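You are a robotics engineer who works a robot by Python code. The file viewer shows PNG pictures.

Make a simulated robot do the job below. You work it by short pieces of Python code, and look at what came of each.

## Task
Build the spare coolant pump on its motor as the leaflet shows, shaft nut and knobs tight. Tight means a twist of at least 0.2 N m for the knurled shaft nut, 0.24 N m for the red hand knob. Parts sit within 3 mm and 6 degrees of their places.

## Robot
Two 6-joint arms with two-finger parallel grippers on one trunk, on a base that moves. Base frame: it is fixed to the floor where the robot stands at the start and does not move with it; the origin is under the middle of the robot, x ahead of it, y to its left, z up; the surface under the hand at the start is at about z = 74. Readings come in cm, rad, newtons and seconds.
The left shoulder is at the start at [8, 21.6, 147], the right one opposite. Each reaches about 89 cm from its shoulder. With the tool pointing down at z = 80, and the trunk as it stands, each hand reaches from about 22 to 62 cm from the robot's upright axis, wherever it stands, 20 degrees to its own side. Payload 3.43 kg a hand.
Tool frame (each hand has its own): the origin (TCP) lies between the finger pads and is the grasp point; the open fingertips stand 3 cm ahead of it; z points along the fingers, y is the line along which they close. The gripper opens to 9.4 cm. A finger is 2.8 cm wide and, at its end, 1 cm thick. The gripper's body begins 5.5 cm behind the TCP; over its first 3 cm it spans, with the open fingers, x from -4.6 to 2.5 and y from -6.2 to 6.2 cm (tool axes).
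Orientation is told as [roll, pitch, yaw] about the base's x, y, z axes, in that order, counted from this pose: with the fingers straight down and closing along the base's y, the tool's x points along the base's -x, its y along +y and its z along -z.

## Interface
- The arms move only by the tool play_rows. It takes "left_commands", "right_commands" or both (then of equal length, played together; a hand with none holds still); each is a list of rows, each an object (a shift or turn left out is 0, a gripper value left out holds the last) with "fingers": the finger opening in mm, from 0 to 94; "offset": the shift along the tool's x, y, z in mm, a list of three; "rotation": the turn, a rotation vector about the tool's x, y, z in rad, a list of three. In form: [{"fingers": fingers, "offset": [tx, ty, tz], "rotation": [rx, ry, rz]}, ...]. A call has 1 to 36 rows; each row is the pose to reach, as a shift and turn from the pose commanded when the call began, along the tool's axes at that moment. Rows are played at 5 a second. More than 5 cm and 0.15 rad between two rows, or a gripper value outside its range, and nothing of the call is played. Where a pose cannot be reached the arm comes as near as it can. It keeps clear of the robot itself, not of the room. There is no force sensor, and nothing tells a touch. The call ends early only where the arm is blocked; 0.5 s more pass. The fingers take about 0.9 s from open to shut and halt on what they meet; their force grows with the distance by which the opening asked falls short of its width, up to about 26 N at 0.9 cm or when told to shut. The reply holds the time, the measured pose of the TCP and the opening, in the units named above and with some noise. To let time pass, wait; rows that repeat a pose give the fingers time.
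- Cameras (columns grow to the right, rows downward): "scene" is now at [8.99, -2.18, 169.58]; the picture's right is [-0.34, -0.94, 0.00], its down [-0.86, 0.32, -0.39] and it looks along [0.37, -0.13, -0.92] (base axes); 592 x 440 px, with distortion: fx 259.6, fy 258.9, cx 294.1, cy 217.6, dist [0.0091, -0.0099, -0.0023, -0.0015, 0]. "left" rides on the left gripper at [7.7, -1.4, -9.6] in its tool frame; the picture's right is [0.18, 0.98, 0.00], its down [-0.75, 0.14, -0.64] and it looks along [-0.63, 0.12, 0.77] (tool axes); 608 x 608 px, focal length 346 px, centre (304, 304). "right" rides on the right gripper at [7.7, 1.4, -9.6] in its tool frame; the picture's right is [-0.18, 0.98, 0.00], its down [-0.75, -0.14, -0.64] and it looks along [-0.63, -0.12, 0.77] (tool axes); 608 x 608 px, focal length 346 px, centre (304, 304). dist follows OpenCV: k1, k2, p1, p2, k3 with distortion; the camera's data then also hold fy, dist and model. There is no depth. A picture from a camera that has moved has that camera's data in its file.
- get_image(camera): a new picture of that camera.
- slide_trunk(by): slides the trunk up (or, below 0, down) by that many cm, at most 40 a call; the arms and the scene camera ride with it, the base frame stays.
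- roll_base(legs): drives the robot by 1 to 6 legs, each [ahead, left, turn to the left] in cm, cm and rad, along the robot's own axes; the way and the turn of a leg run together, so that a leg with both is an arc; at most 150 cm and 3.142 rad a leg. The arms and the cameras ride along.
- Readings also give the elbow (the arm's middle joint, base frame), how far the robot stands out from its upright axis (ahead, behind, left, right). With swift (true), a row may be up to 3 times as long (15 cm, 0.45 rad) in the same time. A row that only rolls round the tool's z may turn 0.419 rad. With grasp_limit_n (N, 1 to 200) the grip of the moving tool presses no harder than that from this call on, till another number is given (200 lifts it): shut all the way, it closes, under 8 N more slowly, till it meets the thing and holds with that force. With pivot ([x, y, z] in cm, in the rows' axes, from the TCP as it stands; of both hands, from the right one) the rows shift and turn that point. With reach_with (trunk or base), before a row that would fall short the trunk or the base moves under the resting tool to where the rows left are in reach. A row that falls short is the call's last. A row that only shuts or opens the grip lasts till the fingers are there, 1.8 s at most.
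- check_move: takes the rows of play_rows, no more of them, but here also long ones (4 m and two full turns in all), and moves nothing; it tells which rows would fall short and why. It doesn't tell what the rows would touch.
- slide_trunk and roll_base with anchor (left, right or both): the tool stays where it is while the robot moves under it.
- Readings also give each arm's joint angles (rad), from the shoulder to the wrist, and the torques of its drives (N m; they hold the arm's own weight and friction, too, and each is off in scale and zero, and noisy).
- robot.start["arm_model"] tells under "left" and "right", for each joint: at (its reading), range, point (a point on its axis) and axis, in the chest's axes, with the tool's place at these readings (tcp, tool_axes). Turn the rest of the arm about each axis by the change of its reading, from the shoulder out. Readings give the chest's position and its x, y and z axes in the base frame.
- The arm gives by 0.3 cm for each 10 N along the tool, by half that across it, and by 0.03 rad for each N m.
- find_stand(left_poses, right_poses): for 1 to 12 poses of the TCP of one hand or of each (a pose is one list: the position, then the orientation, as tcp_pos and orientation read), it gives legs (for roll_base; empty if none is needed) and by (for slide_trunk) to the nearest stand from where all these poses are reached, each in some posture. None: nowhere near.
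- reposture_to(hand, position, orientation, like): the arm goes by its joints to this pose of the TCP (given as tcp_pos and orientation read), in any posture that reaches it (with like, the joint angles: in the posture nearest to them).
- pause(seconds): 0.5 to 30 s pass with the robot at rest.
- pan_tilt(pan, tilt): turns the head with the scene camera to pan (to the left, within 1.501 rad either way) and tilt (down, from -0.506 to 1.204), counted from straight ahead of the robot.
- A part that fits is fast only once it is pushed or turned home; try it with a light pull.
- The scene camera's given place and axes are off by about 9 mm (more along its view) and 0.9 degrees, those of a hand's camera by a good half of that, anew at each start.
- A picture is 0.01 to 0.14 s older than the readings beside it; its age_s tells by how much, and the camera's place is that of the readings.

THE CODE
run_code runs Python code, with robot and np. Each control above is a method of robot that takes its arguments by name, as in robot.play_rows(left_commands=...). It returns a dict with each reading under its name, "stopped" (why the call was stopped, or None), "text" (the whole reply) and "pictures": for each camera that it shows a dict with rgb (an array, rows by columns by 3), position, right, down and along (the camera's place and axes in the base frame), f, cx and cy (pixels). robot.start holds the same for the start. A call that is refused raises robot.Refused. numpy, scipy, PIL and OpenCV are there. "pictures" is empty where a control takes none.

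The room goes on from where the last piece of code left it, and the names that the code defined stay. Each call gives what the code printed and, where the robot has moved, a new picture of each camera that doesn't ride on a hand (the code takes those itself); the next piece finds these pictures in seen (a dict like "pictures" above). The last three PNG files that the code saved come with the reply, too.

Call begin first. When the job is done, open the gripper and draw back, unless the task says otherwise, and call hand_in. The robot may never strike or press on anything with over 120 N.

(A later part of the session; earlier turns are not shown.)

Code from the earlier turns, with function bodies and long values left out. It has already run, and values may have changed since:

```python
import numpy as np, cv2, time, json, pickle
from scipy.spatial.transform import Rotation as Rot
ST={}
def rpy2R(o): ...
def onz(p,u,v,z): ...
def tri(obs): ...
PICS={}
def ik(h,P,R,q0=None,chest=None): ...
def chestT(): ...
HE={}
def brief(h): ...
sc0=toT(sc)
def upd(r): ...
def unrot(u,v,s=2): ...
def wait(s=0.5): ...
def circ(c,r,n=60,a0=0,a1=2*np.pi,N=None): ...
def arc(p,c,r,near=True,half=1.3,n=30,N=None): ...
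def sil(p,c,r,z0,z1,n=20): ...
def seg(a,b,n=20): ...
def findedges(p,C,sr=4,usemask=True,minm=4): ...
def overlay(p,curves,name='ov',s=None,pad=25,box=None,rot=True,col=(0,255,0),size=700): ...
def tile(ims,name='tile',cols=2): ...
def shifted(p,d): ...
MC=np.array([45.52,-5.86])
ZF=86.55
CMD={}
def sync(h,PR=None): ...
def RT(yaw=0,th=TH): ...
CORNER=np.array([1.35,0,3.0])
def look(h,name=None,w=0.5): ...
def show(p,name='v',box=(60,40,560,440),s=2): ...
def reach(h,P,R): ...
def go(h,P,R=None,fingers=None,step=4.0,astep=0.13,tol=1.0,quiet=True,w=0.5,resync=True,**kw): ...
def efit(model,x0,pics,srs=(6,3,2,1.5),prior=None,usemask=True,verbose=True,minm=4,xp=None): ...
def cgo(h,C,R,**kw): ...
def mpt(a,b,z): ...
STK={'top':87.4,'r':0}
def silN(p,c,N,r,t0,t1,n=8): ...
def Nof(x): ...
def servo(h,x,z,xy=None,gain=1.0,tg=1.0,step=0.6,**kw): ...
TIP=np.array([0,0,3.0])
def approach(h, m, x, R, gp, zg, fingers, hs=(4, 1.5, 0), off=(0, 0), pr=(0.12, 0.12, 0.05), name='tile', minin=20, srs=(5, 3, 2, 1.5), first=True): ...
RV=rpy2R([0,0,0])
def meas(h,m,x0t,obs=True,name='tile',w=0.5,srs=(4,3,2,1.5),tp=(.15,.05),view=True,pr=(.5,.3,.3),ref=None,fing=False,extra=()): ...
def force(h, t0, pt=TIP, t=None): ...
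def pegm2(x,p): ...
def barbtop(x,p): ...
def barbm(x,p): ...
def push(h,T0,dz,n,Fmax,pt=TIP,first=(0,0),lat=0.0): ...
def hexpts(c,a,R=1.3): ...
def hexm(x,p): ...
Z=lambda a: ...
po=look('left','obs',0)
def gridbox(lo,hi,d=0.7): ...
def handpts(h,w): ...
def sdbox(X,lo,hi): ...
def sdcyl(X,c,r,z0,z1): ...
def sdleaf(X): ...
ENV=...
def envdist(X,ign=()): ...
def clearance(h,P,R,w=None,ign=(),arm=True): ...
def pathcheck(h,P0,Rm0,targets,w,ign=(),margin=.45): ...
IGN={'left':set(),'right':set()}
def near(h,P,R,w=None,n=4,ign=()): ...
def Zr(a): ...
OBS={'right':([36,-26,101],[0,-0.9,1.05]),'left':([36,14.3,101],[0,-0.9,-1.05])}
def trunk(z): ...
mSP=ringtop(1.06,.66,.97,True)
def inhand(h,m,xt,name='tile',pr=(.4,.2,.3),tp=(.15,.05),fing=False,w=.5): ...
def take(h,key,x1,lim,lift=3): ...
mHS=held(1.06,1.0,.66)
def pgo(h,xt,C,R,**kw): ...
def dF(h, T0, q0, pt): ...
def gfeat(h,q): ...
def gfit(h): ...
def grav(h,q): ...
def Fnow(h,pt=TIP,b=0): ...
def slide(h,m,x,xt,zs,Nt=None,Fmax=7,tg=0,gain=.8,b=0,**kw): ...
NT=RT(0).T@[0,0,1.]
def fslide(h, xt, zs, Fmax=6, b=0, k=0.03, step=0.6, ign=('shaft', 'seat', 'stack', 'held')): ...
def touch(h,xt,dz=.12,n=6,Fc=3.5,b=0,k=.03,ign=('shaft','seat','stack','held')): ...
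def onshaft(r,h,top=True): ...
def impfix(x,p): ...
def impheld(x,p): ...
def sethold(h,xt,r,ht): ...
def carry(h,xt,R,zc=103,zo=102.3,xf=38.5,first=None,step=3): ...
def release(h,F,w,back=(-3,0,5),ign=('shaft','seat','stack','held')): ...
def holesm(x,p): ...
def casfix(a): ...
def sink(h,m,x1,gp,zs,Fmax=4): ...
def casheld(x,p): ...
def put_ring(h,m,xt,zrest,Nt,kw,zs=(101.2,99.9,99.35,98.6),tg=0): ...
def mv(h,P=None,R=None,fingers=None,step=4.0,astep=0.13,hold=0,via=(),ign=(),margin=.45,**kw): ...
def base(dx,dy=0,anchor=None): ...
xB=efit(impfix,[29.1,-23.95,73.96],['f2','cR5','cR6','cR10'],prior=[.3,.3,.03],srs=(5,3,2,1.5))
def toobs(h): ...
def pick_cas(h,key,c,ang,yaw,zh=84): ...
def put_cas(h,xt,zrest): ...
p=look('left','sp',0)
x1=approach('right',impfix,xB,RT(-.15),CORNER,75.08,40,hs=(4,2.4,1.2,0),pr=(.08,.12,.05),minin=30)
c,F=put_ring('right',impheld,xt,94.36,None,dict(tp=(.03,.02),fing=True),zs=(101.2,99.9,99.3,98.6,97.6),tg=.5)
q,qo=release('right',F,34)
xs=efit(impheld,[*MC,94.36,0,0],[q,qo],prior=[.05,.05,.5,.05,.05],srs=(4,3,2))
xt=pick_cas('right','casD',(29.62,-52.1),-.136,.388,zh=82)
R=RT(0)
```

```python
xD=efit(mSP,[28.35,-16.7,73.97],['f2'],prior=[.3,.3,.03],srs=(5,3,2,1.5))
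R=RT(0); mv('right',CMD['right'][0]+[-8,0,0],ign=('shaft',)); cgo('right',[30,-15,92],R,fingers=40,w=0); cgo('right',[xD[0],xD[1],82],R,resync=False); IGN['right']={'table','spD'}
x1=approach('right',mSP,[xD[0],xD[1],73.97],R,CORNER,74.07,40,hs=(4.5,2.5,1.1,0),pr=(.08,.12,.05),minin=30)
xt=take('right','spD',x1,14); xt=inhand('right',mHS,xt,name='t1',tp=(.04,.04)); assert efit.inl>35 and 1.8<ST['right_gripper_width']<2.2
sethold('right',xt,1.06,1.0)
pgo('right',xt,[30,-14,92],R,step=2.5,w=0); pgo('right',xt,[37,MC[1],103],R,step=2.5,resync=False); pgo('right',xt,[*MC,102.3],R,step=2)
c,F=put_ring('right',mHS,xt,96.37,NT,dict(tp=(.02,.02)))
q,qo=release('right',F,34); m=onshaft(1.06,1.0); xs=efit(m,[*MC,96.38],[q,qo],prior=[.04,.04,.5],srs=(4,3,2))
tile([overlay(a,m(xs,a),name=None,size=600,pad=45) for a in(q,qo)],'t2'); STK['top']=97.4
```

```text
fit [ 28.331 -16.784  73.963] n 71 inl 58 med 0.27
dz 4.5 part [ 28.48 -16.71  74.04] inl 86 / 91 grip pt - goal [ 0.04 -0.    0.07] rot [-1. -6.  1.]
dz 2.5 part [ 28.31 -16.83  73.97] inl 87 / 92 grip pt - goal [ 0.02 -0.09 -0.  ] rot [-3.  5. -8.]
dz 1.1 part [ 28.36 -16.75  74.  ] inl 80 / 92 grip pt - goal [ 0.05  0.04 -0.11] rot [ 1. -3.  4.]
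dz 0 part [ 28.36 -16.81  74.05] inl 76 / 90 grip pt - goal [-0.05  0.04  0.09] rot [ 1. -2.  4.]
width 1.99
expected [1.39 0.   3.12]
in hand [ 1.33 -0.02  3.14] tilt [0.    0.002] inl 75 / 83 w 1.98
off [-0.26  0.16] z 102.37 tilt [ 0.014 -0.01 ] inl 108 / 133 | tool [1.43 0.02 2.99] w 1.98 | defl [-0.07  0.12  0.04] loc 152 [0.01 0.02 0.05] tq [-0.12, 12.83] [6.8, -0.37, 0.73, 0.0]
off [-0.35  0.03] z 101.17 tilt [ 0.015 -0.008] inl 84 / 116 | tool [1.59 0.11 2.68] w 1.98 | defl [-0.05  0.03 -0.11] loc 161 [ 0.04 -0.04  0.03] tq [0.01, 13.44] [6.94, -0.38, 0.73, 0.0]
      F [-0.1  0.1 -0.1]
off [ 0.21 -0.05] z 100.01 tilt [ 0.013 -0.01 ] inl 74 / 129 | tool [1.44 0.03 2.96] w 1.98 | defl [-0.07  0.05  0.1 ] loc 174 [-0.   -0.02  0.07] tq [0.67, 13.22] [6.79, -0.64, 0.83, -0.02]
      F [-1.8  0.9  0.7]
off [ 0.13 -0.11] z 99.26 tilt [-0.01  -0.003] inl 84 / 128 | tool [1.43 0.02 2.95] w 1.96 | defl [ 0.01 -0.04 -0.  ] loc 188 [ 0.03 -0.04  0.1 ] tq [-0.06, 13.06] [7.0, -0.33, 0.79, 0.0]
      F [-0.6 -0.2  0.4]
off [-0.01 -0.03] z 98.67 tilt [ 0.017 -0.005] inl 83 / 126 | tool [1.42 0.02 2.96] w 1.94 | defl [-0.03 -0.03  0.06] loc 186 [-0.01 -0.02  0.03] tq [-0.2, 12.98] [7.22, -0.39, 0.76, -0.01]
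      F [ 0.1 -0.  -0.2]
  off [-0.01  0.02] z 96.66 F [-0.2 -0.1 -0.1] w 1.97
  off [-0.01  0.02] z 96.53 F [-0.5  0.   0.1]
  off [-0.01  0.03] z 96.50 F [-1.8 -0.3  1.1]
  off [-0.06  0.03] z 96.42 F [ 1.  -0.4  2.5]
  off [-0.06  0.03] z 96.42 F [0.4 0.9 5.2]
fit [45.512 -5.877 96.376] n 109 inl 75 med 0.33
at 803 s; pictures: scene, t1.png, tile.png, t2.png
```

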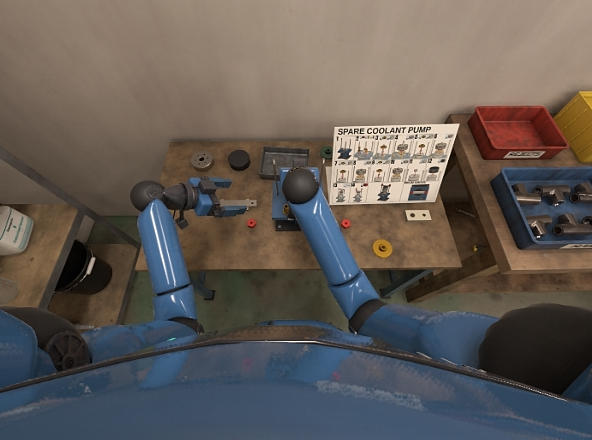

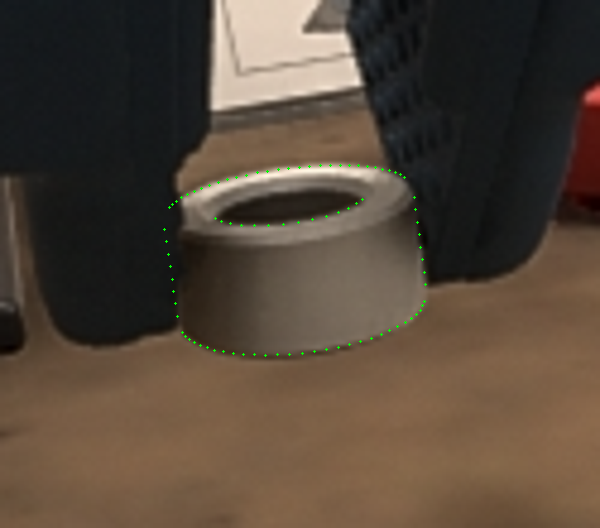

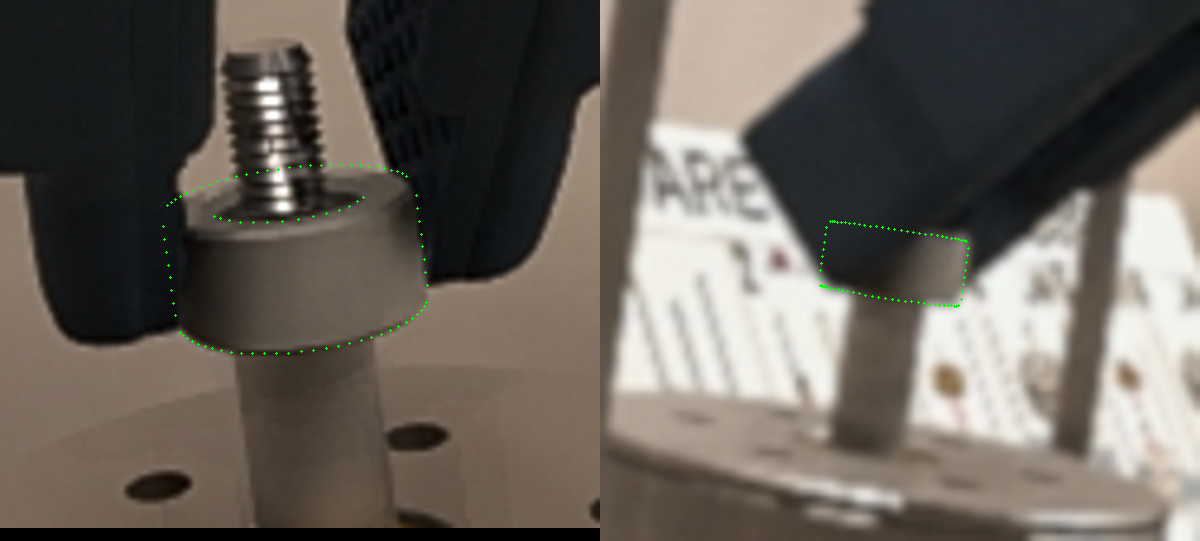

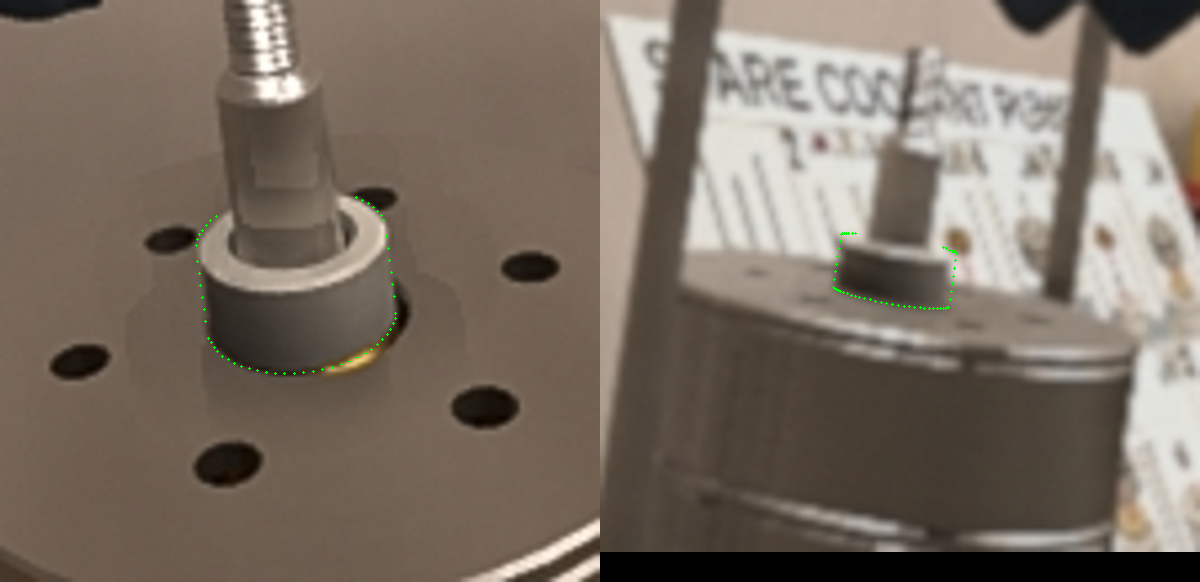

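```python
R=RT(0); mv('right',CMD['right'][0]+[-6,0,0],ign=('shaft',)); cgo('right',[35,-24,94],RT(-.1),fingers=40,w=0); cgo('right',[30,-36.3,81],RT(-.3),resync=False); IGN['right']={'impD','impDh'}
x1=approach('right',impfix,[29.66,-36.35,73.97],RT(-.3),CORNER,75.08,40,hs=(4,2.4,1.2,0),pr=(.08,.12,.05),minin=30)
xt=take('right','impD',x1,22,lift=1.5); xt=inhand('right',impheld,xt,fing=True,name='t1'); assert efit.inl>35 and 1.8<ST['right_gripper_width']<2.2
sethold('right',xt,3.5,1.0)
pgo('right',xt,[34,-32,84],RT(-.2),step=2.5,w=0); pgo('right',xt,[34,-20,95],R,step=2.5,w=0,resync=False); pgo('right',xt,[37,MC[1],103],R,step=2.5,resync=False); pgo('right',xt,[*MC,102.3],R,step=2)
c,F=put_ring('right',impheld,xt,97.36,None,dict(tp=(.03,.02),fing=True,pr=(.15,.1,.15)),zs=(101.2,99.9,99.3,98.6,97.7),tg=.5)
q,qo=release('right',F,34); xs=efit(impheld,[*MC,97.36,0,0],[q,qo],prior=[.05,.05,.5,.05,.05],srs=(4,3,2))
tile([overlay(a,impheld(xs,a),name=None,size=600,pad=45) for a in(q,qo)],'t2'); STK['top']=99.4; ENV['stack']=('c',MC,4.5,86,98.4)
```

```text
dz 4 part [ 29.75 -36.32  73.99] inl 90 / 95 grip pt - goal [-0.15  0.06 -0.05] rot [-3. -3.  0.]
dz 2.4 part [ 29.73 -36.33  73.98] inl 85 / 91 grip pt - goal [ 0.07 -0.13 -0.04] rot [ 3.  3. -1.]
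dz 1.2 part [ 29.6  -36.38  73.99] inl 75 / 96 grip pt - goal [ 0.2   0.04 -0.11] rot [ 2. -0. -1.]
dz 0 part [ 29.68 -36.27  73.99] inl 66 / 78 grip pt - goal [ 0.04 -0.14 -0.01] rot [ 3.  0. -1.]
width 2.09
expected [2.17 0.   3.71]
in hand [ 2.22 -0.02  3.69] tilt [-0.004  0.016] inl 62 / 78 w 2.09
off [0.   0.15] z 102.49 tilt [-0.008  0.007] inl 109 / 160 | tool [ 2.22 -0.    3.73] w 2.09 | defl [-0.03  0.12  0.21] loc 137 [0.04 0.03 0.06] tq [-0.08, 13.85] [7.38, -0.42, 0.96, -0.01]
off [0.08 0.02] z 101.15 tilt [-0.     0.001] inl 111 / 163 | tool [2.2  0.01 3.79] w 2.09 | defl [0.01 0.09 0.19] loc 148 [0.03 0.03 0.1 ] tq [-0.01, 13.83] [7.55, -0.41, 0.95, 0.0]
      F [ 0.2  0.2 -0.2]
off [0.17 0.04] z 99.91 tilt [-0. -0.] inl 104 / 147 | tool [2.19 0.01 3.83] w 2.09 | defl [0.13 0.12 0.22] loc 128 [0.04 0.05 0.12] tq [-0.19, 14.26] [7.5, -0.42, 0.93, -0.02]
      F [ 0.2  0.1 -0.4]
off [-0.13 -0.04] z 99.28 tilt [ 0.01  -0.008] inl 102 / 157 | tool [2.27 0.02 3.66] w 2.09 | defl [0.15 0.07 0.14] loc 118 [-0.    0.13  0.06] tq [-0.1, 13.95] [7.64, -0.41, 0.96, -0.02]
      F [ 0.1  0.1 -0.4]
off [-0.    0.02] z 98.65 tilt [ 0.011 -0.011] inl 114 / 158 | tool [2.27 0.03 3.68] w 2.09 | defl [0.14 0.08 0.2 ] loc 124 [-0.01 -0.01  0.11] tq [-0.13, 13.44] [7.54, -0.41, 0.94, -0.01]
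      F [-0.   0.1  0.1]
off [-0.03 -0.  ] z 97.63 tilt [0.003 0.002] inl 124 / 152 | tool [2.25 0.02 3.72] w 2.09 | defl [0.08 0.09 0.15] loc 135 [-0.   -0.05  0.08] tq [-0.57, 12.97] [7.66, -0.29, 0.64, 0.0]
      F [ 2.1  0.  -0.5]
  off [0.01 0.01] z 97.55 F [ 0.1  0.1 -0.3]
  off [ 0.03 -0.04] z 97.40 F [ 2.   2.6 -0.7]
  off [ 0.   -0.01] z 97.33 F [0.9 1.  0.2]
  off [-0.02 -0.01] z 97.32 F [1.3 0.1 3.2]
  off [-0.01 -0.  ] z 97.31 F [0.4 1.2 5.5]
fit [45.502 -5.891 97.327  0.005 -0.003] n 165 inl 141 med 0.22
at 841 s; pictures: scene, t1.png, tile.png, t2.png
```

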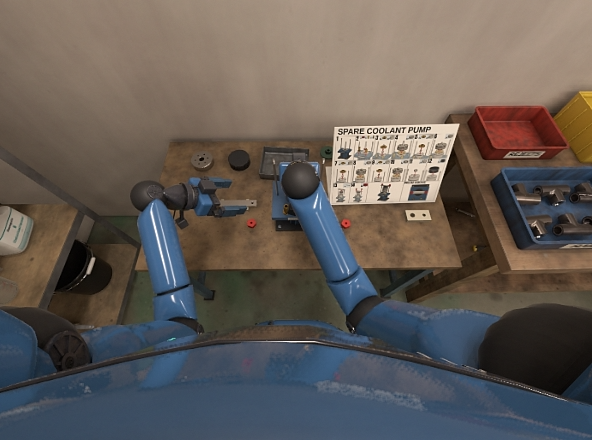

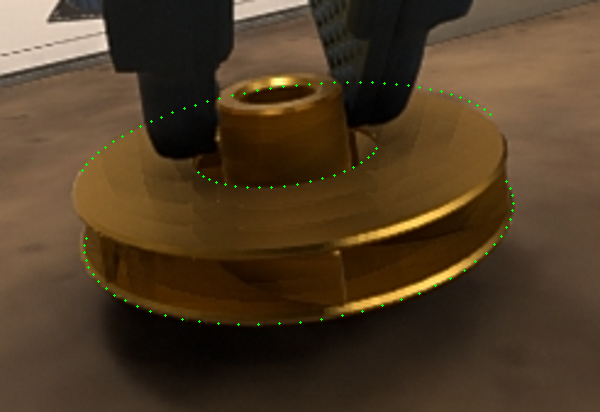

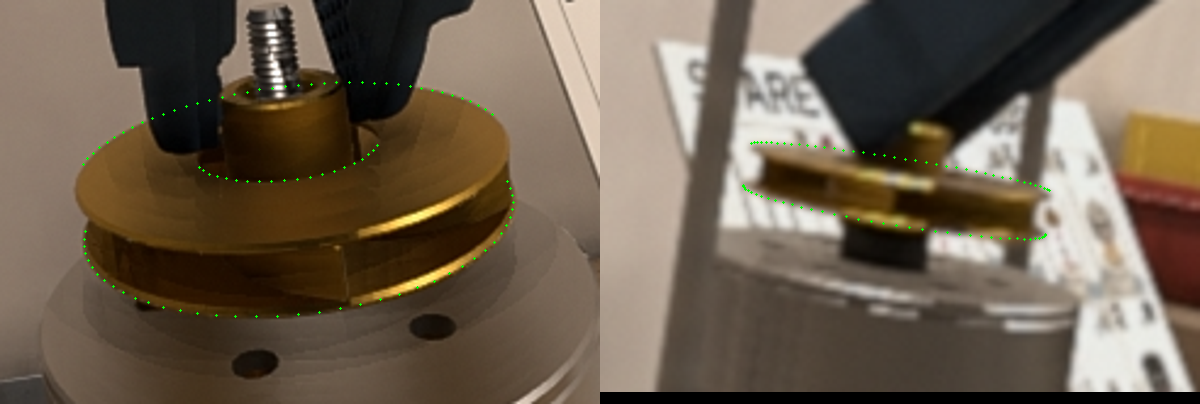

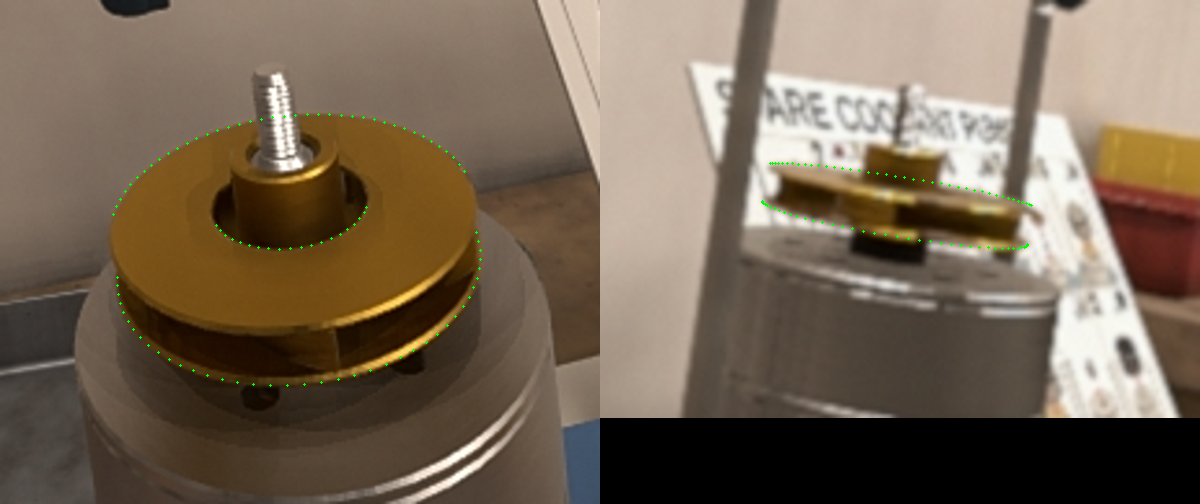

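```python
mv('right',CMD['right'][0]+[-6,0,0],ign=('shaft',)); go('right',[32,-32,104],[0,-.7,0],fingers=94)
go('left',[36,24,103],RT(0))
base(8); r=upd(robot.slide_trunk(by=-13)); wait(); brief('left'); brief('right'); sync('left'); sync('right')
R=RT(.249); P=np.array([69.73,34.81,74.5])-R@CORNER; print(reach('left',P,R),near('left',P,R,9.4))
cgo('left',[58,31,88],R,w=0)
xt=pick_cas('left','casA',(69.73,34.81),-.274,.249,zh=82)
```

```text
base [ -5.8  -3.5 141.1] [-6.13, -2.83, -0.191] None
left t 852.5 P [43.94 24.   90.11] rpy [-0.005 -0.789 -0.001] w 9.4 q [ 0.22 -0.14  0.    2.24  0.16 -1.33 -0.2 ] 
right t 852.5 P [ 39.87 -31.99  91.02] rpy [-0.006 -0.705  0.002] w 9.41 q [ 0.26 -0.18  0.    2.36  0.17 -1.48 -0.22] 
(array([ 0.24,  0.58,  0.  ,  0.86, -0.01, -0.66,  0.01]), 0.82) {'casA': 0.2, 'table': 0.46, 'bar': 4.3, 'cap': 4.47}
dz 6 part [69.81 34.79 74.03] inl 111 / 120 grip pt - goal [ 0.07 -0.15 -0.04] rot [-6. -2.  5.]
dz 4 part [69.81 34.8  74.07] inl 121 / 128 grip pt - goal [ 0.12 -0.03  0.16] rot [ 3. -0. -4.]
dz 3.0 part [69.85 34.84 73.98] inl 119 / 122 grip pt - goal [ 0.    0.12 -0.02] rot [ 3.  1. -4.]
 z 76.50 off [-0.03 -0.04] in tool y 0.02 inl 97 F [-0.3 -0.5  0.4]
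 z 75.53 off [ 0.04 -0.07] in tool y 0.07 inl 86 F [ 1.   0.4 -0.8]
 z 74.66 off [ 0.   -0.07] in tool y 0.07 inl 77 F [ 0.9  0.3 -1.2]
width 8.81
expected [1.76 0.   3.43]
in hand [ 1.75 -0.01  3.46] tilt [-0.002 -0.001] inl 81 / 88 w 8.81
at 867 s; pictures: scene, tile.png, t2.png
```

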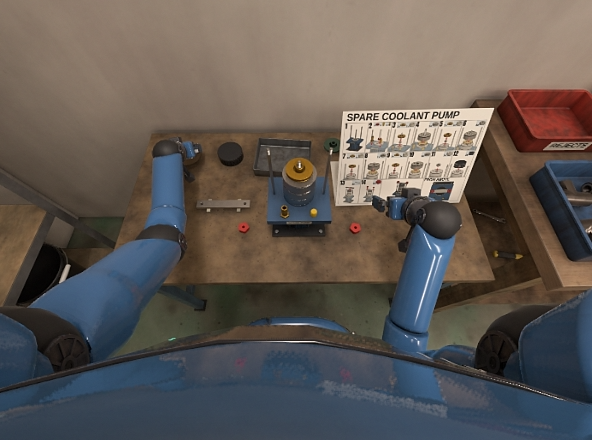

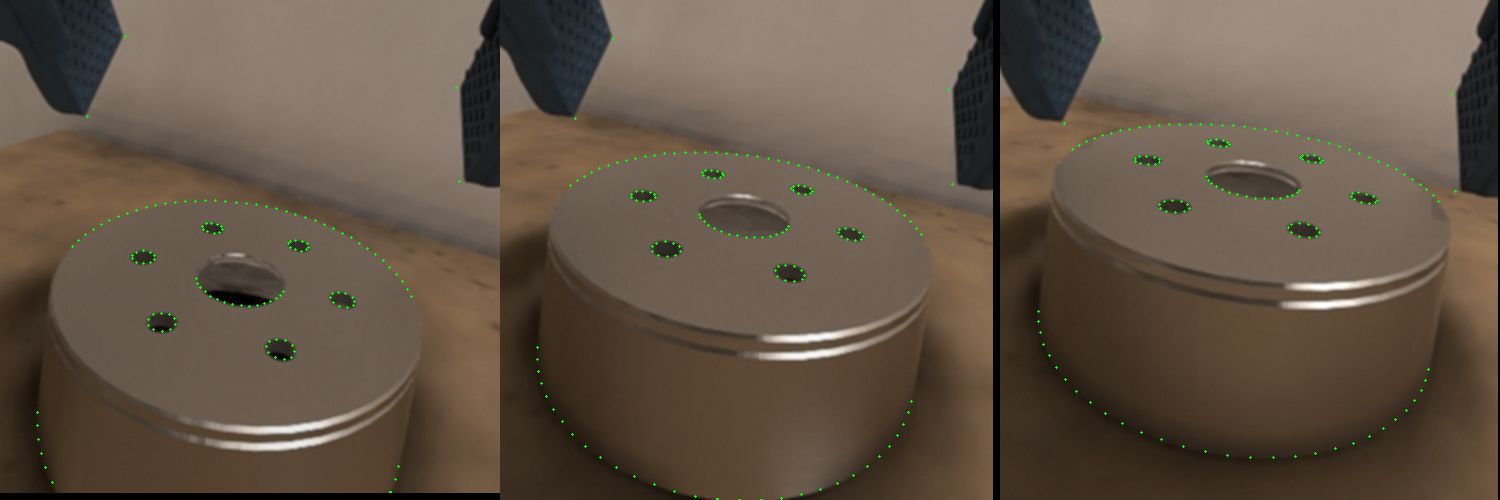

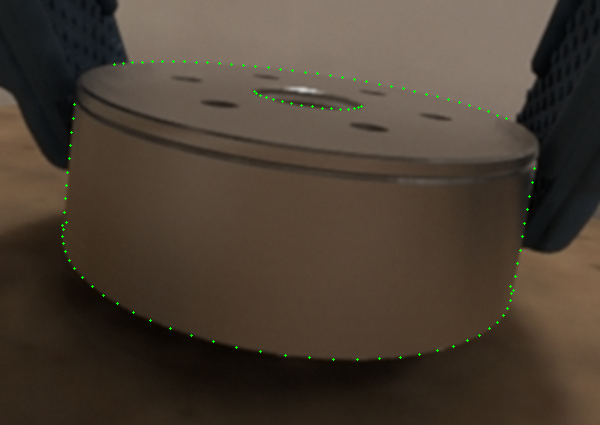

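```python
pgo('left',xt,[66,33,81],RT(.2),step=2.5,w=0); pgo('left',xt,[56,27,84],RT(0),step=3,resync=False)
r=upd(robot.slide_trunk(by=13)); wait(); base(-8)
go('right',*OBS['right']); R=RT(0)
pgo('left',xt,[42,22,100],R,step=3); carry('left',xt,R,xf=37.5)
put_cas('left',xt,96.38)
```

```text
base [-13.9  -3.6 141.1] [-14.34, -0.92, -0.189] None
off [-0.02 -0.09] z 102.22 tilt [-0.015 -0.003] inl 113 / 164 | tool [ 1.73 -0.01  3.48] w 8.81 | defl [-0.07 -0.09 -0.08] loc 90 [-0.02  0.01 -0.08] tq [0.02, 14.32] [8.79, -0.64, 0.97, -0.05]
off [-0.1  0. ] z 100.74 tilt [-0.005 -0.003] inl 86 / 92 | tool [ 1.74 -0.01  3.47] w 8.81 | defl [-0.16 -0.08 -0.04] loc 101 [-0.05  0.02  0.04] tq [-0.11, 14.92] [8.95, -0.6, 0.97, -0.02]
      F [ 0.5 -0.1 -0.5]
off [ 0.07 -0.06] z 99.21 tilt [-0.004  0.006] inl 87 / 92 | tool [ 1.74 -0.01  3.47] w 8.81 | defl [-0.06 -0.11 -0.07] loc 105 [-0.07  0.    0.01] tq [-0.45, 14.84] [9.0, -0.63, 0.98, -0.03]
      F [ 0.8  0.  -0.7]
off [0.02 0.09] z 97.87 tilt [-0.002 -0.003] inl 79 / 88 | tool [ 1.74 -0.01  3.47] w 8.81 | defl [-0.06 -0.03  0.03] loc 98 [-0.13  0.01  0.09] tq [-0.16, 14.52] [9.44, -0.58, 0.95, -0.08]
      F [ 1.2 -0.2 -1.1]
off [-0.02 -0.04] z 97.16 tilt [ 0.    -0.003] inl 78 / 89 | tool [ 1.75 -0.01  3.46] w 8.81 | defl [-0.08 -0.09  0.05] loc 103 [-0.1   0.06  0.06] tq [0.03, 14.57] [9.31, -0.57, 0.98, -0.01]
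      F [ 0.5 -0.  -0.6]
off [ 0.01 -0.05] z 96.83 tilt [-0.    -0.003] inl 83 / 91 | tool [ 1.75 -0.01  3.46] w 8.81 | defl [-0.06 -0.13  0.05] loc 99 [-0.05  0.01  0.02] tq [-0.03, 14.06] [9.08, -0.62, 0.92, -0.02]
      F [ 0.5 -0.2 -0.1]
off [0.05 0.01] z 96.45 tilt [0.002 0.004] inl 79 / 88 | tool [ 1.75 -0.01  3.46] w 8.81 | defl [-0.01 -0.07 -0.05] loc 104 [-0.08  0.11  0.06] tq [-0.16, 14.41] [9.03, -0.56, 0.86, -0.01]
      F [ 0.9 -0.1 -0.3]
  off [ 0.02 -0.  ] z 96.43 F [ 2.1 -0.2  2.1]
  off [0.01 0.01] z 96.42 F [1.7 0.  3.9]
  off [0.01 0.01] z 96.42 F [0.2 1.1 8.2]
fit [45.559 -5.867 96.368 -0.002 -0.001] n 181 inl 120 med 0.28
fit [45.551 -5.863 99.369  0.529  2.6    0.302] n 72 inl 72 med 0.08
at 901 s; pictures: scene, tile.png, t2.png
```

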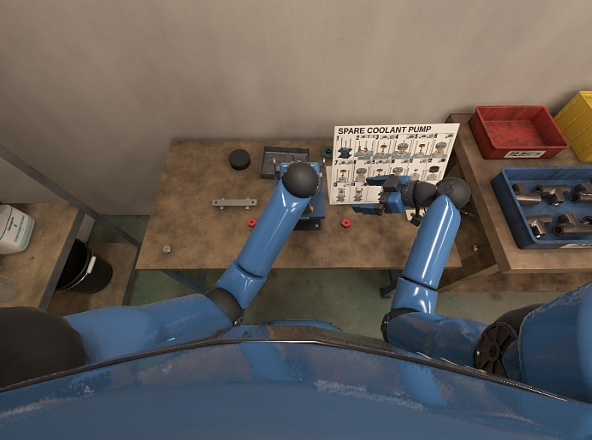

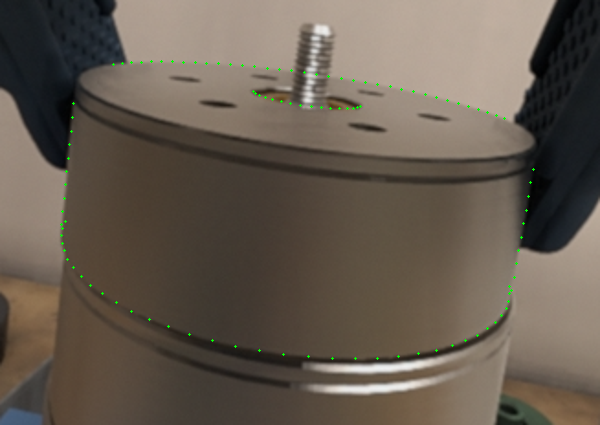

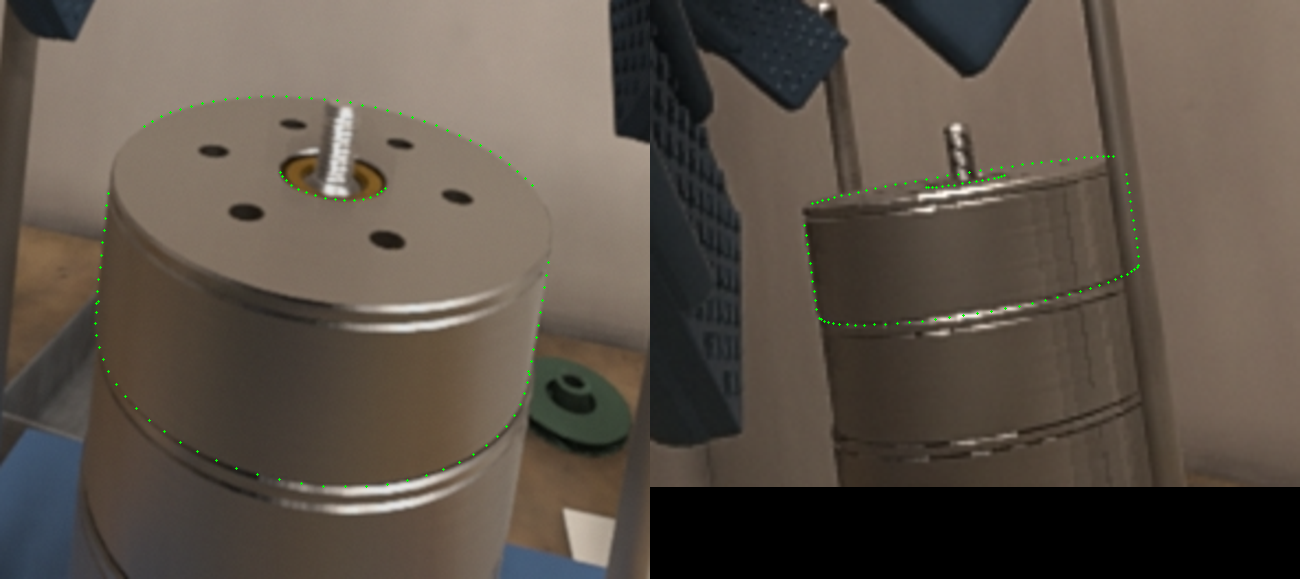

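```python
mv('left',CMD['left'][0]+[-7,0,0],ign=('shaft',)); go('left',[37,20,98],RT(0,.5),fingers=60,w=0)
go('left',[32,40,86],RT(.4,.1),resync=False); p1=look('left','n1',0)
go('left',[31,39,82],RT(0,.2)); p2=look('left','n2',0)
R=RT(-.2,.7); print(reach('left',np.array([31,41,78])-R@CORNER,R))
cgo('left',[30.5,41,77.5],R); p3=look('left','n3',0)
def nutm0(x,p):
    c=np.array([x[0],x[1],0]); return [arc(p,c+[0,0,x[2]],x[3],False,1.5,30),circ(c+[0,0,x[2]],x[4],16),arc(p,c+[0,0,x[5]],x[3],True,1.4,24)]
X,e=tri([(PICS['sL3'],*unrot(357,972)),(sc0,492/3-.33,872/3-.33)]); print(X,e, onz(PICS['sL3'],*unrot(357,972),75.8))
c=onz(PICS['sL3'],*unrot(357,972),75.8)
tile([overlay(p,nutm0([c[0],c[1],75.8,1.3,.4,74.4],p),name=None,size=550) for p in(p1,p2,p3)],cols=3)
```

```text
(array([ 0.84,  0.  ,  0.  ,  1.44,  0.66, -1.13, -1.24]), 0.87)
[28.175 40.374 80.045] [array([ 7.8, -7.9]), array([ 0.9, -1.7])] [29.326 41.61  75.8  ]
at 910 s; pictures: scene, tile.png
```

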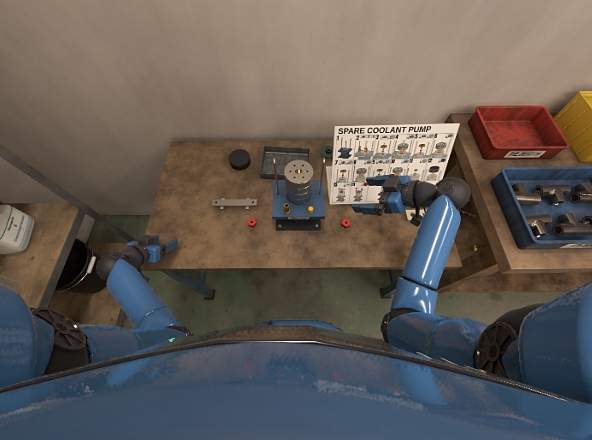

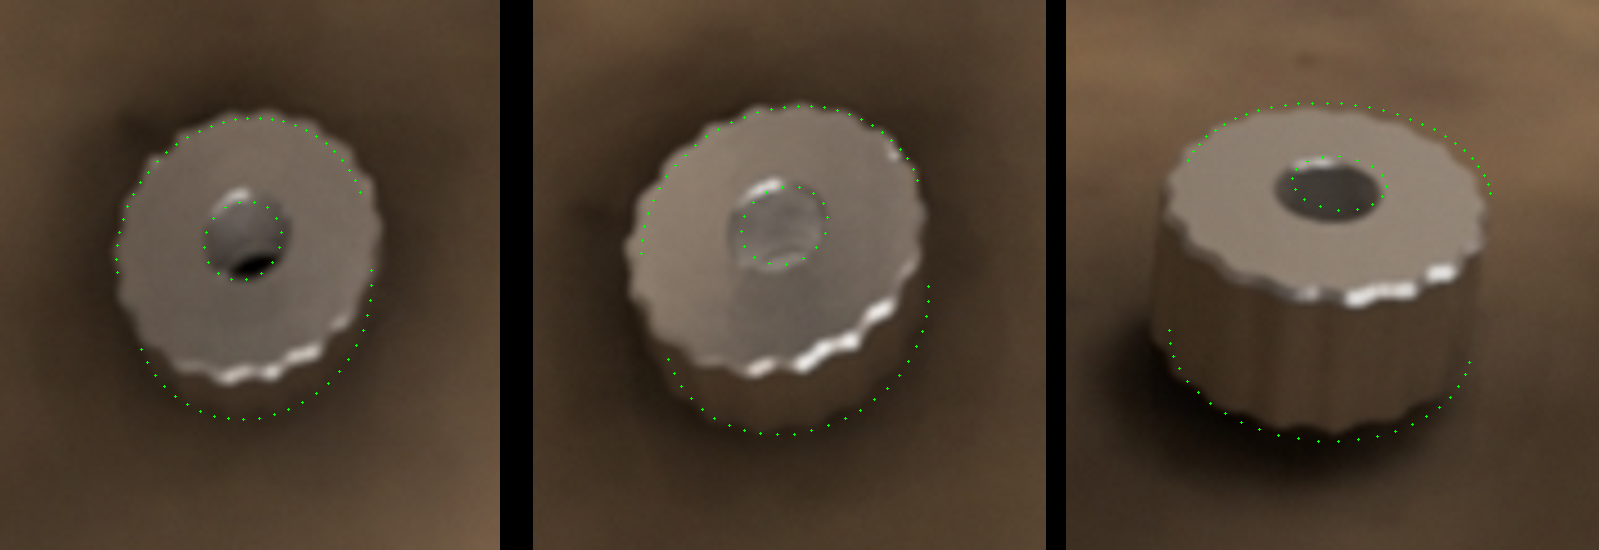

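```python
xn=efit(nutm0,[29.3,41.62,75.8,1.33,.43,74.45],['n1','n2','n3'],prior=[.2,.2,.1,.1,.05,.2],srs=(4,3,2))
for zc in (147,150.5):
    ch=(chestT()[0]*[1,1,0]+[0,0,zc],chestT()[1]); print(zc,[ik('left',P,rpy2R([0,0,0]),None,ch)[0].round(2) for P in ([*MC,103],[*MC,107])],ik('left',[29.3,41.6,77.5],rpy2R([0,0,.4]),None,ch)[0].round(2))
def nutfix(x,p):
    c=np.array(x[:3]); return [arc(p,c+[0,0,1.78],1.33,False,1.5,30),circ(c+[0,0,1.78],.43,16),arc(p,c+[0,0,.47],1.33,True,1.3,24)]
RN=rpy2R([0,0,.4]); cgo('left',[30.5,41,81],RT(.1,.4)); IGN['left']={'table','nut'}
x1=approach('left',nutfix,[xn[0],xn[1],74.0],RN,TIP,74.6,42,hs=(5,2.5,1.5,0),pr=(.12,.12,.04),minin=20)
```

```text
fit [29.4   41.696 75.664  1.328  0.454 74.451] n 197 inl 129 med 0.41
147 [array([-0.43,  0.65,  0.  ,  1.13, -0.  , -1.78,  0.43]), array([-0.43,  0.67,  0.  ,  1.22, -0.  , -1.89,  0.43])] [ 0.59  0.31  0.    0.87 -0.   -1.18 -0.19]
150.5 [array([-0.43,  0.64,  0.  ,  1.03, -0.  , -1.68,  0.43]), array([-0.43,  0.65,  0.  ,  1.15, -0.  , -1.8 ,  0.43])] [ 0.59  0.43  0.    0.53 -0.   -0.96 -0.19]
dz 5 part [29.47 41.58 74.  ] inl 35 / 63 grip pt - goal [ 0.11  0.08 -0.06] rot [-5.  5. -0.]
dz 2.5 part [29.38 41.68 73.99] inl 41 / 69 grip pt - goal [-0.06  0.08 -0.01] rot [ 4. -2.  0.]
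dz 1.5 part [29.43 41.59 73.98] inl 37 / 68 grip pt - goal [ 0.04 -0.1   0.01] rot [ 4. -3. -0.]
dz 0 part [29.36 41.62 73.99] inl 36 / 69 grip pt - goal [-0.    0.08 -0.05] rot [ 5. -2. -0.]
at 919 s; pictures: scene, tile.png
```

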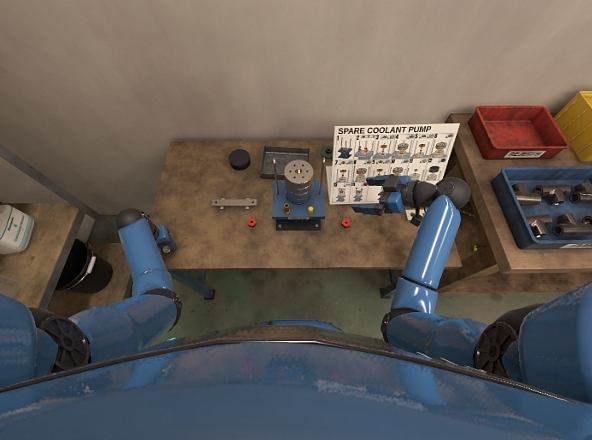

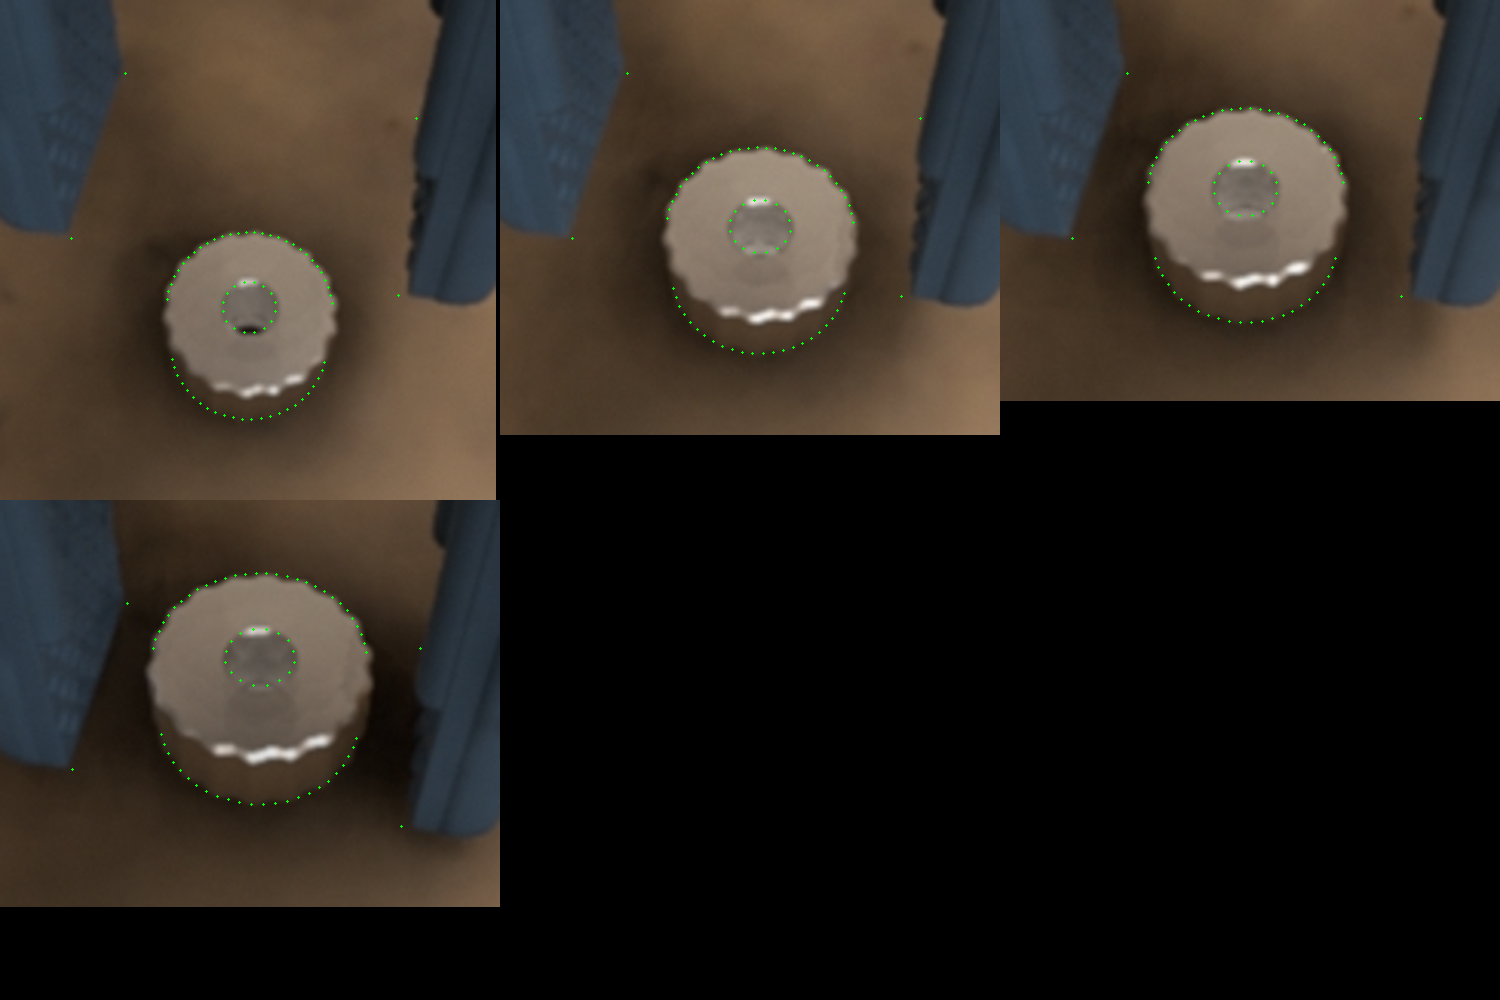

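```python
def nutheld(x,p):
    c=np.array(x[:3]); N=Nof(x); t=c+N*1.68
    if p['cam']=='left': return [arc(p,t,1.33,False,1.1,24,N=N),circ(t,.45,20,N=N),arc(p,c+N*.43,1.33,True,1.0,24,N=N)]
    return silN(p,c,N,.75,.03,.35,5)+[arc(p,c,.73,(p['position']-c)@N>0,1.2,14,N=N)]+silN(p,c,N,1.33,.5,1.6,8)
xt=take('left','nut',x1,200,lift=3); xt=inhand('left',nutheld,xt,fing=True,name='t1',tp=(.01,.01),pr=(.3,.1,.03)); assert 2.3<ST['left_gripper_width']<2.9
sethold('left',xt,1.35,1.7)
pgo('left',xt,[36,30,88],rpy2R([0,0,.2]),step=3); r=upd(robot.slide_trunk(by=8)); wait()
go('right',[36,-27,100],[0,-0.9,1.05])
pgo('left',xt,[37,12,104],RV,step=3,w=0); pgo('left',xt,[38,MC[1],104],RV,step=3,resync=False); pgo('left',xt,[*MC,102.4],RV,step=2)
p=look('left',w=0); po=look('right','obs',0); show(p,'v'); show(po,'o')
```

```text
width 2.58
expected [0.03 0.   3.56]
in hand [ 0.06 -0.02  3.57] tilt [0.002 0.007] inl 41 / 59 w 2.58
Traceback (most recent call last):
  File "code100", line 10, in <module>
    pgo('left',xt,[37,12,104],RV,step=3,w=0); pgo('left',xt,[38,MC[1],104],RV,step=3,resync=False); pgo('left',xt,[*MC,102.4],RV,step=2)
    ~~~^^^^^^^^^^^^^^^^^^^^^^^^^^^^^^^^^^^^^
  File "code67", line 3, in pgo
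    R=asR(R); go(h,np.array(C,float)-R@xt[0],R,**kw)
              ~~^^^^^^^^^^^^^^^^^^^^^^^^^^^^^^^^^^^^
RuntimeError: left hand would fall short: row 4, 5 (row 4: joint 5 at its end (1 is at the shoulder); short by 3.0 cm and 0.035 rad; no clear posture reaches the last pose from here; it does with the base -7.1 cm ahead and 7.1 to the left; it does with the tool turned by [0.14, -0.209, 0.0] rad about the base axes; with reach_with the robot looks for a place from which the rows are in reach)
at 928 s; pictures: scene, t1.png
```

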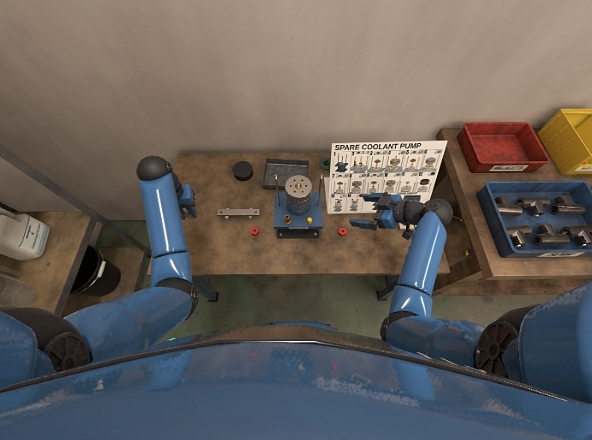

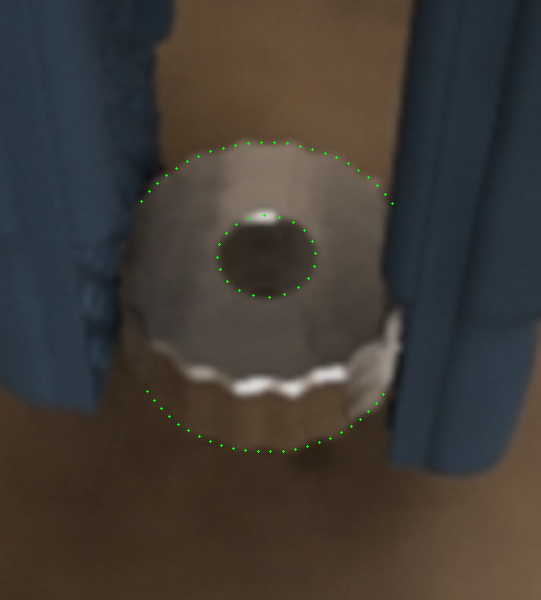

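```python
pgo('left',xt,[38,12,103],RT(0,.35),step=3,w=0); pgo('left',xt,[39.5,MC[1],103],RT(0,.2),step=3,resync=False); pgo('left',xt,[*MC,102.4],RV,step=2)
p=look('left',w=0); po=look('right','obs',0); show(p,'v'); show(po,'o'); brief('left')
```

```text
left t 934.8 P [ 45.77  -5.99 105.91] rpy [0.    0.    0.001] w 2.58 q [-0.44  0.67  0.    1.13  0.   -1.8   0.44]
at 935 s; pictures: scene, v.png, o.png
```

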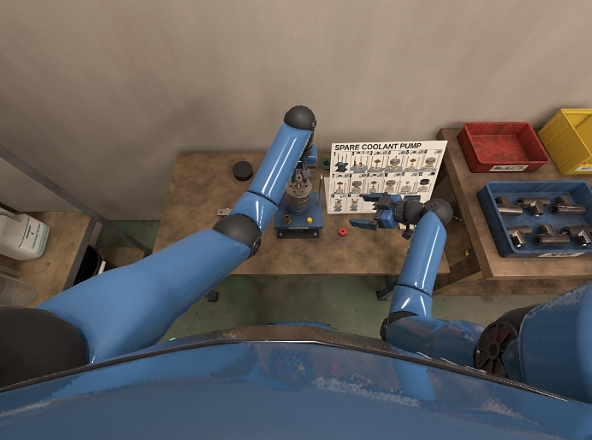

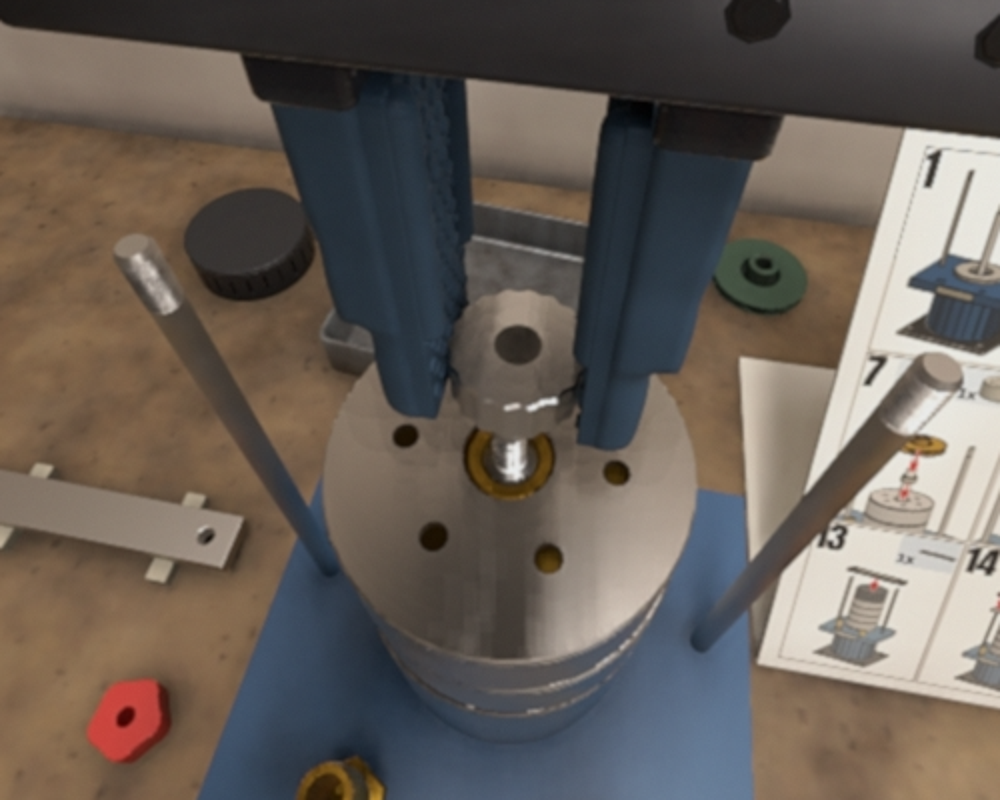

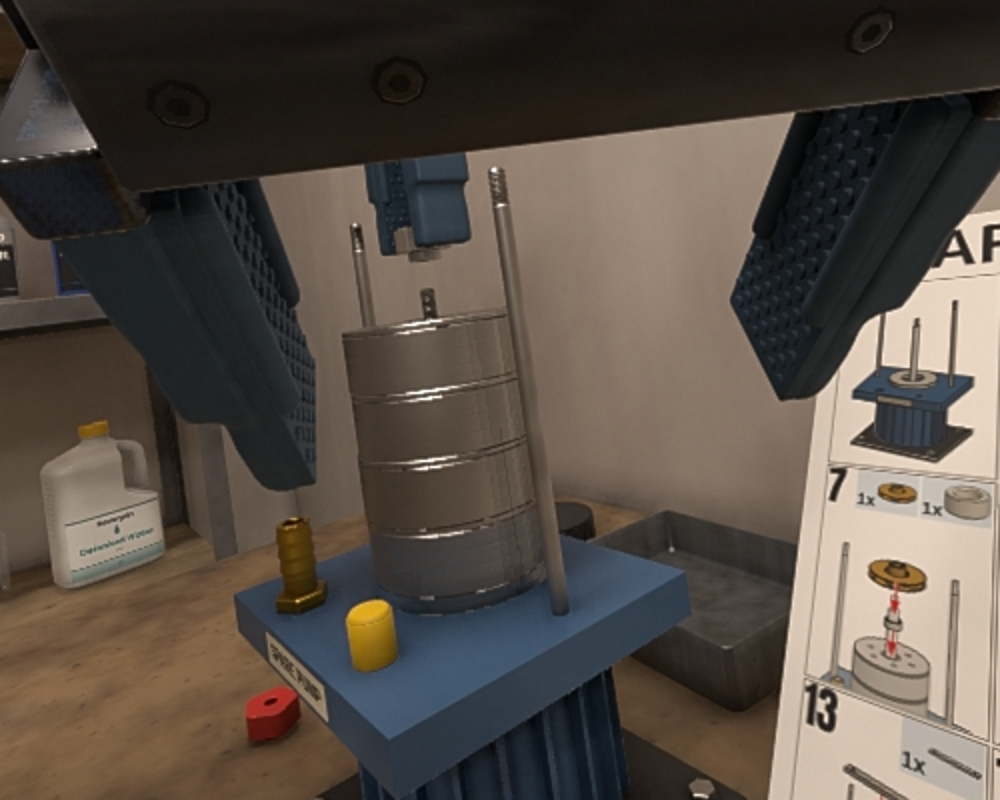

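```python
lib20=r'''
TOPH={'on':True}
def medges2(q):
    Cs=sil(q,mpt(0,7.195,0),.385,87,STK.get('rodtop',103.4),40)+sil(q,mpt(0,-7.195,0),.385,87,STK.get('rodtop',103.4),40)
    c=[mpt(-9.0,8.965,ZF),mpt(-9.0,-8.965,ZF),mpt(5.966,-8.965,ZF),mpt(5.966,8.965,ZF)]
    Cs+=[seg(c[i],c[(i+1)%4],22)[1:-1] for i in range(4)]
    if TOPH['on'] and q['position'][2]>105: Cs+=[circ([45.551+2.6*np.cos(.529+k*np.pi/3),-5.863+2.6*np.sin(.529+k*np.pi/3),99.37],.3,12) for k in range(6)]
    return Cs+EXTRA(q)
EXTRA=lambda q: []
def visible(p,C):
    X=C[:,None]+(p['position']-C)[:,None]*np.linspace(.005,.9,90)[None,:,None]; X=X.reshape(-1,3)
    d=sdcyl(X,MC,4.65,ZF,STK['top']-.06)
    for k in OCC: v=ENV[k]; d=np.minimum(d,sdbox(X,*v[1:]) if v[0]=='b' else sdcyl(X,*v[1:]))
    return (d.reshape(len(C),-1).min(1)>0)&((C-p['position'])@p['along']>1)
OCC=[]
def loc(p,verbose=False,srs=(5,2.5,1.5),flange=True):
    findedges(p,seg(mpt(0,0,90),mpt(0,0,91))); runs=[]
    for i,C in enumerate(medges2(p)):
        v=np.flatnonzero(visible(p,C))
        runs+=[(i,r) for r in np.split(v,np.flatnonzero(np.diff(v)>1)+1) if len(r)>=3]
    def m(x,p_):
        q=shifted(p,x); q0=dict(q); Cs=medges2(q if abs(p['position'][2]-105)>.5 else p); return q,[Cs[i][r] for i,r in runs]
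    x=efit(m,np.zeros(6),[p],srs=srs,prior=[.2]*3+[.004]*3,verbose=verbose,minm=2.5)
    q=shifted(p,x); G=Rot.from_rotvec(x[3:]).as_matrix(); q['R']=G@p['R']; q['tcp']=q['position']-q['R']@HE[p['cam']][0]; q['dx']=x; q['inl']=efit.inl; q['curves']=m(x,p)[1]
    return q
'''
exec(lib20); open('lib20.py','w').write(lib20)
DN=np.array([0,0,-1.]); kwN=dict(fing=True,tp=(.006,.006),pr=(.1,.05,.05))
x,xt=meas('left',nutheld,(xt[0],DN),w=0,name='t1',**kwN)
for i in range(3):
    servo('left',x,101.2,tg=.7 if i==0 else 0,gain=1 if i==0 else .7,ign=('shaft','held')); x,xt=meas('left',nutheld,(xt[0],DN),name='t2',extra=[circ([*MC,100.85],.38,16)],**kwN)
    if np.linalg.norm(x[:2]-MC)<.04: break
```

```text
off [ 0.08 -0.16] z 102.37 tilt [ 0.003 -0.001] inl 72 / 95 | tool [ 0.07 -0.01  3.54] w 2.58 | defl [ 0.1  -0.17 -0.06] loc 209 [-0.08  0.05  0.04] tq [-0.31, 18.48] [7.25, 0.11, -0.26, -0.07]
off [-0.05  0.11] z 101.22 tilt [ 0.003 -0.   ] inl 77 / 95 | tool [ 0.07 -0.01  3.54] w 2.58 | defl [ 0.06 -0.07 -0.04] loc 185 [-0.1   0.04  0.04] tq [-0.49, 18.76] [7.2, 0.14, -0.24, -0.01]
off [ 0.02 -0.01] z 101.22 tilt [0.002 0.   ] inl 73 / 95 | tool [ 0.07 -0.02  3.54] w 2.58 | defl [ 0.09 -0.1  -0.01] loc 191 [-0.07  0.08  0.03] tq [-0.12, 18.14] [7.31, 0.15, -0.27, -0.05]
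at 937 s; pictures: scene, t1.png, t2.png
```

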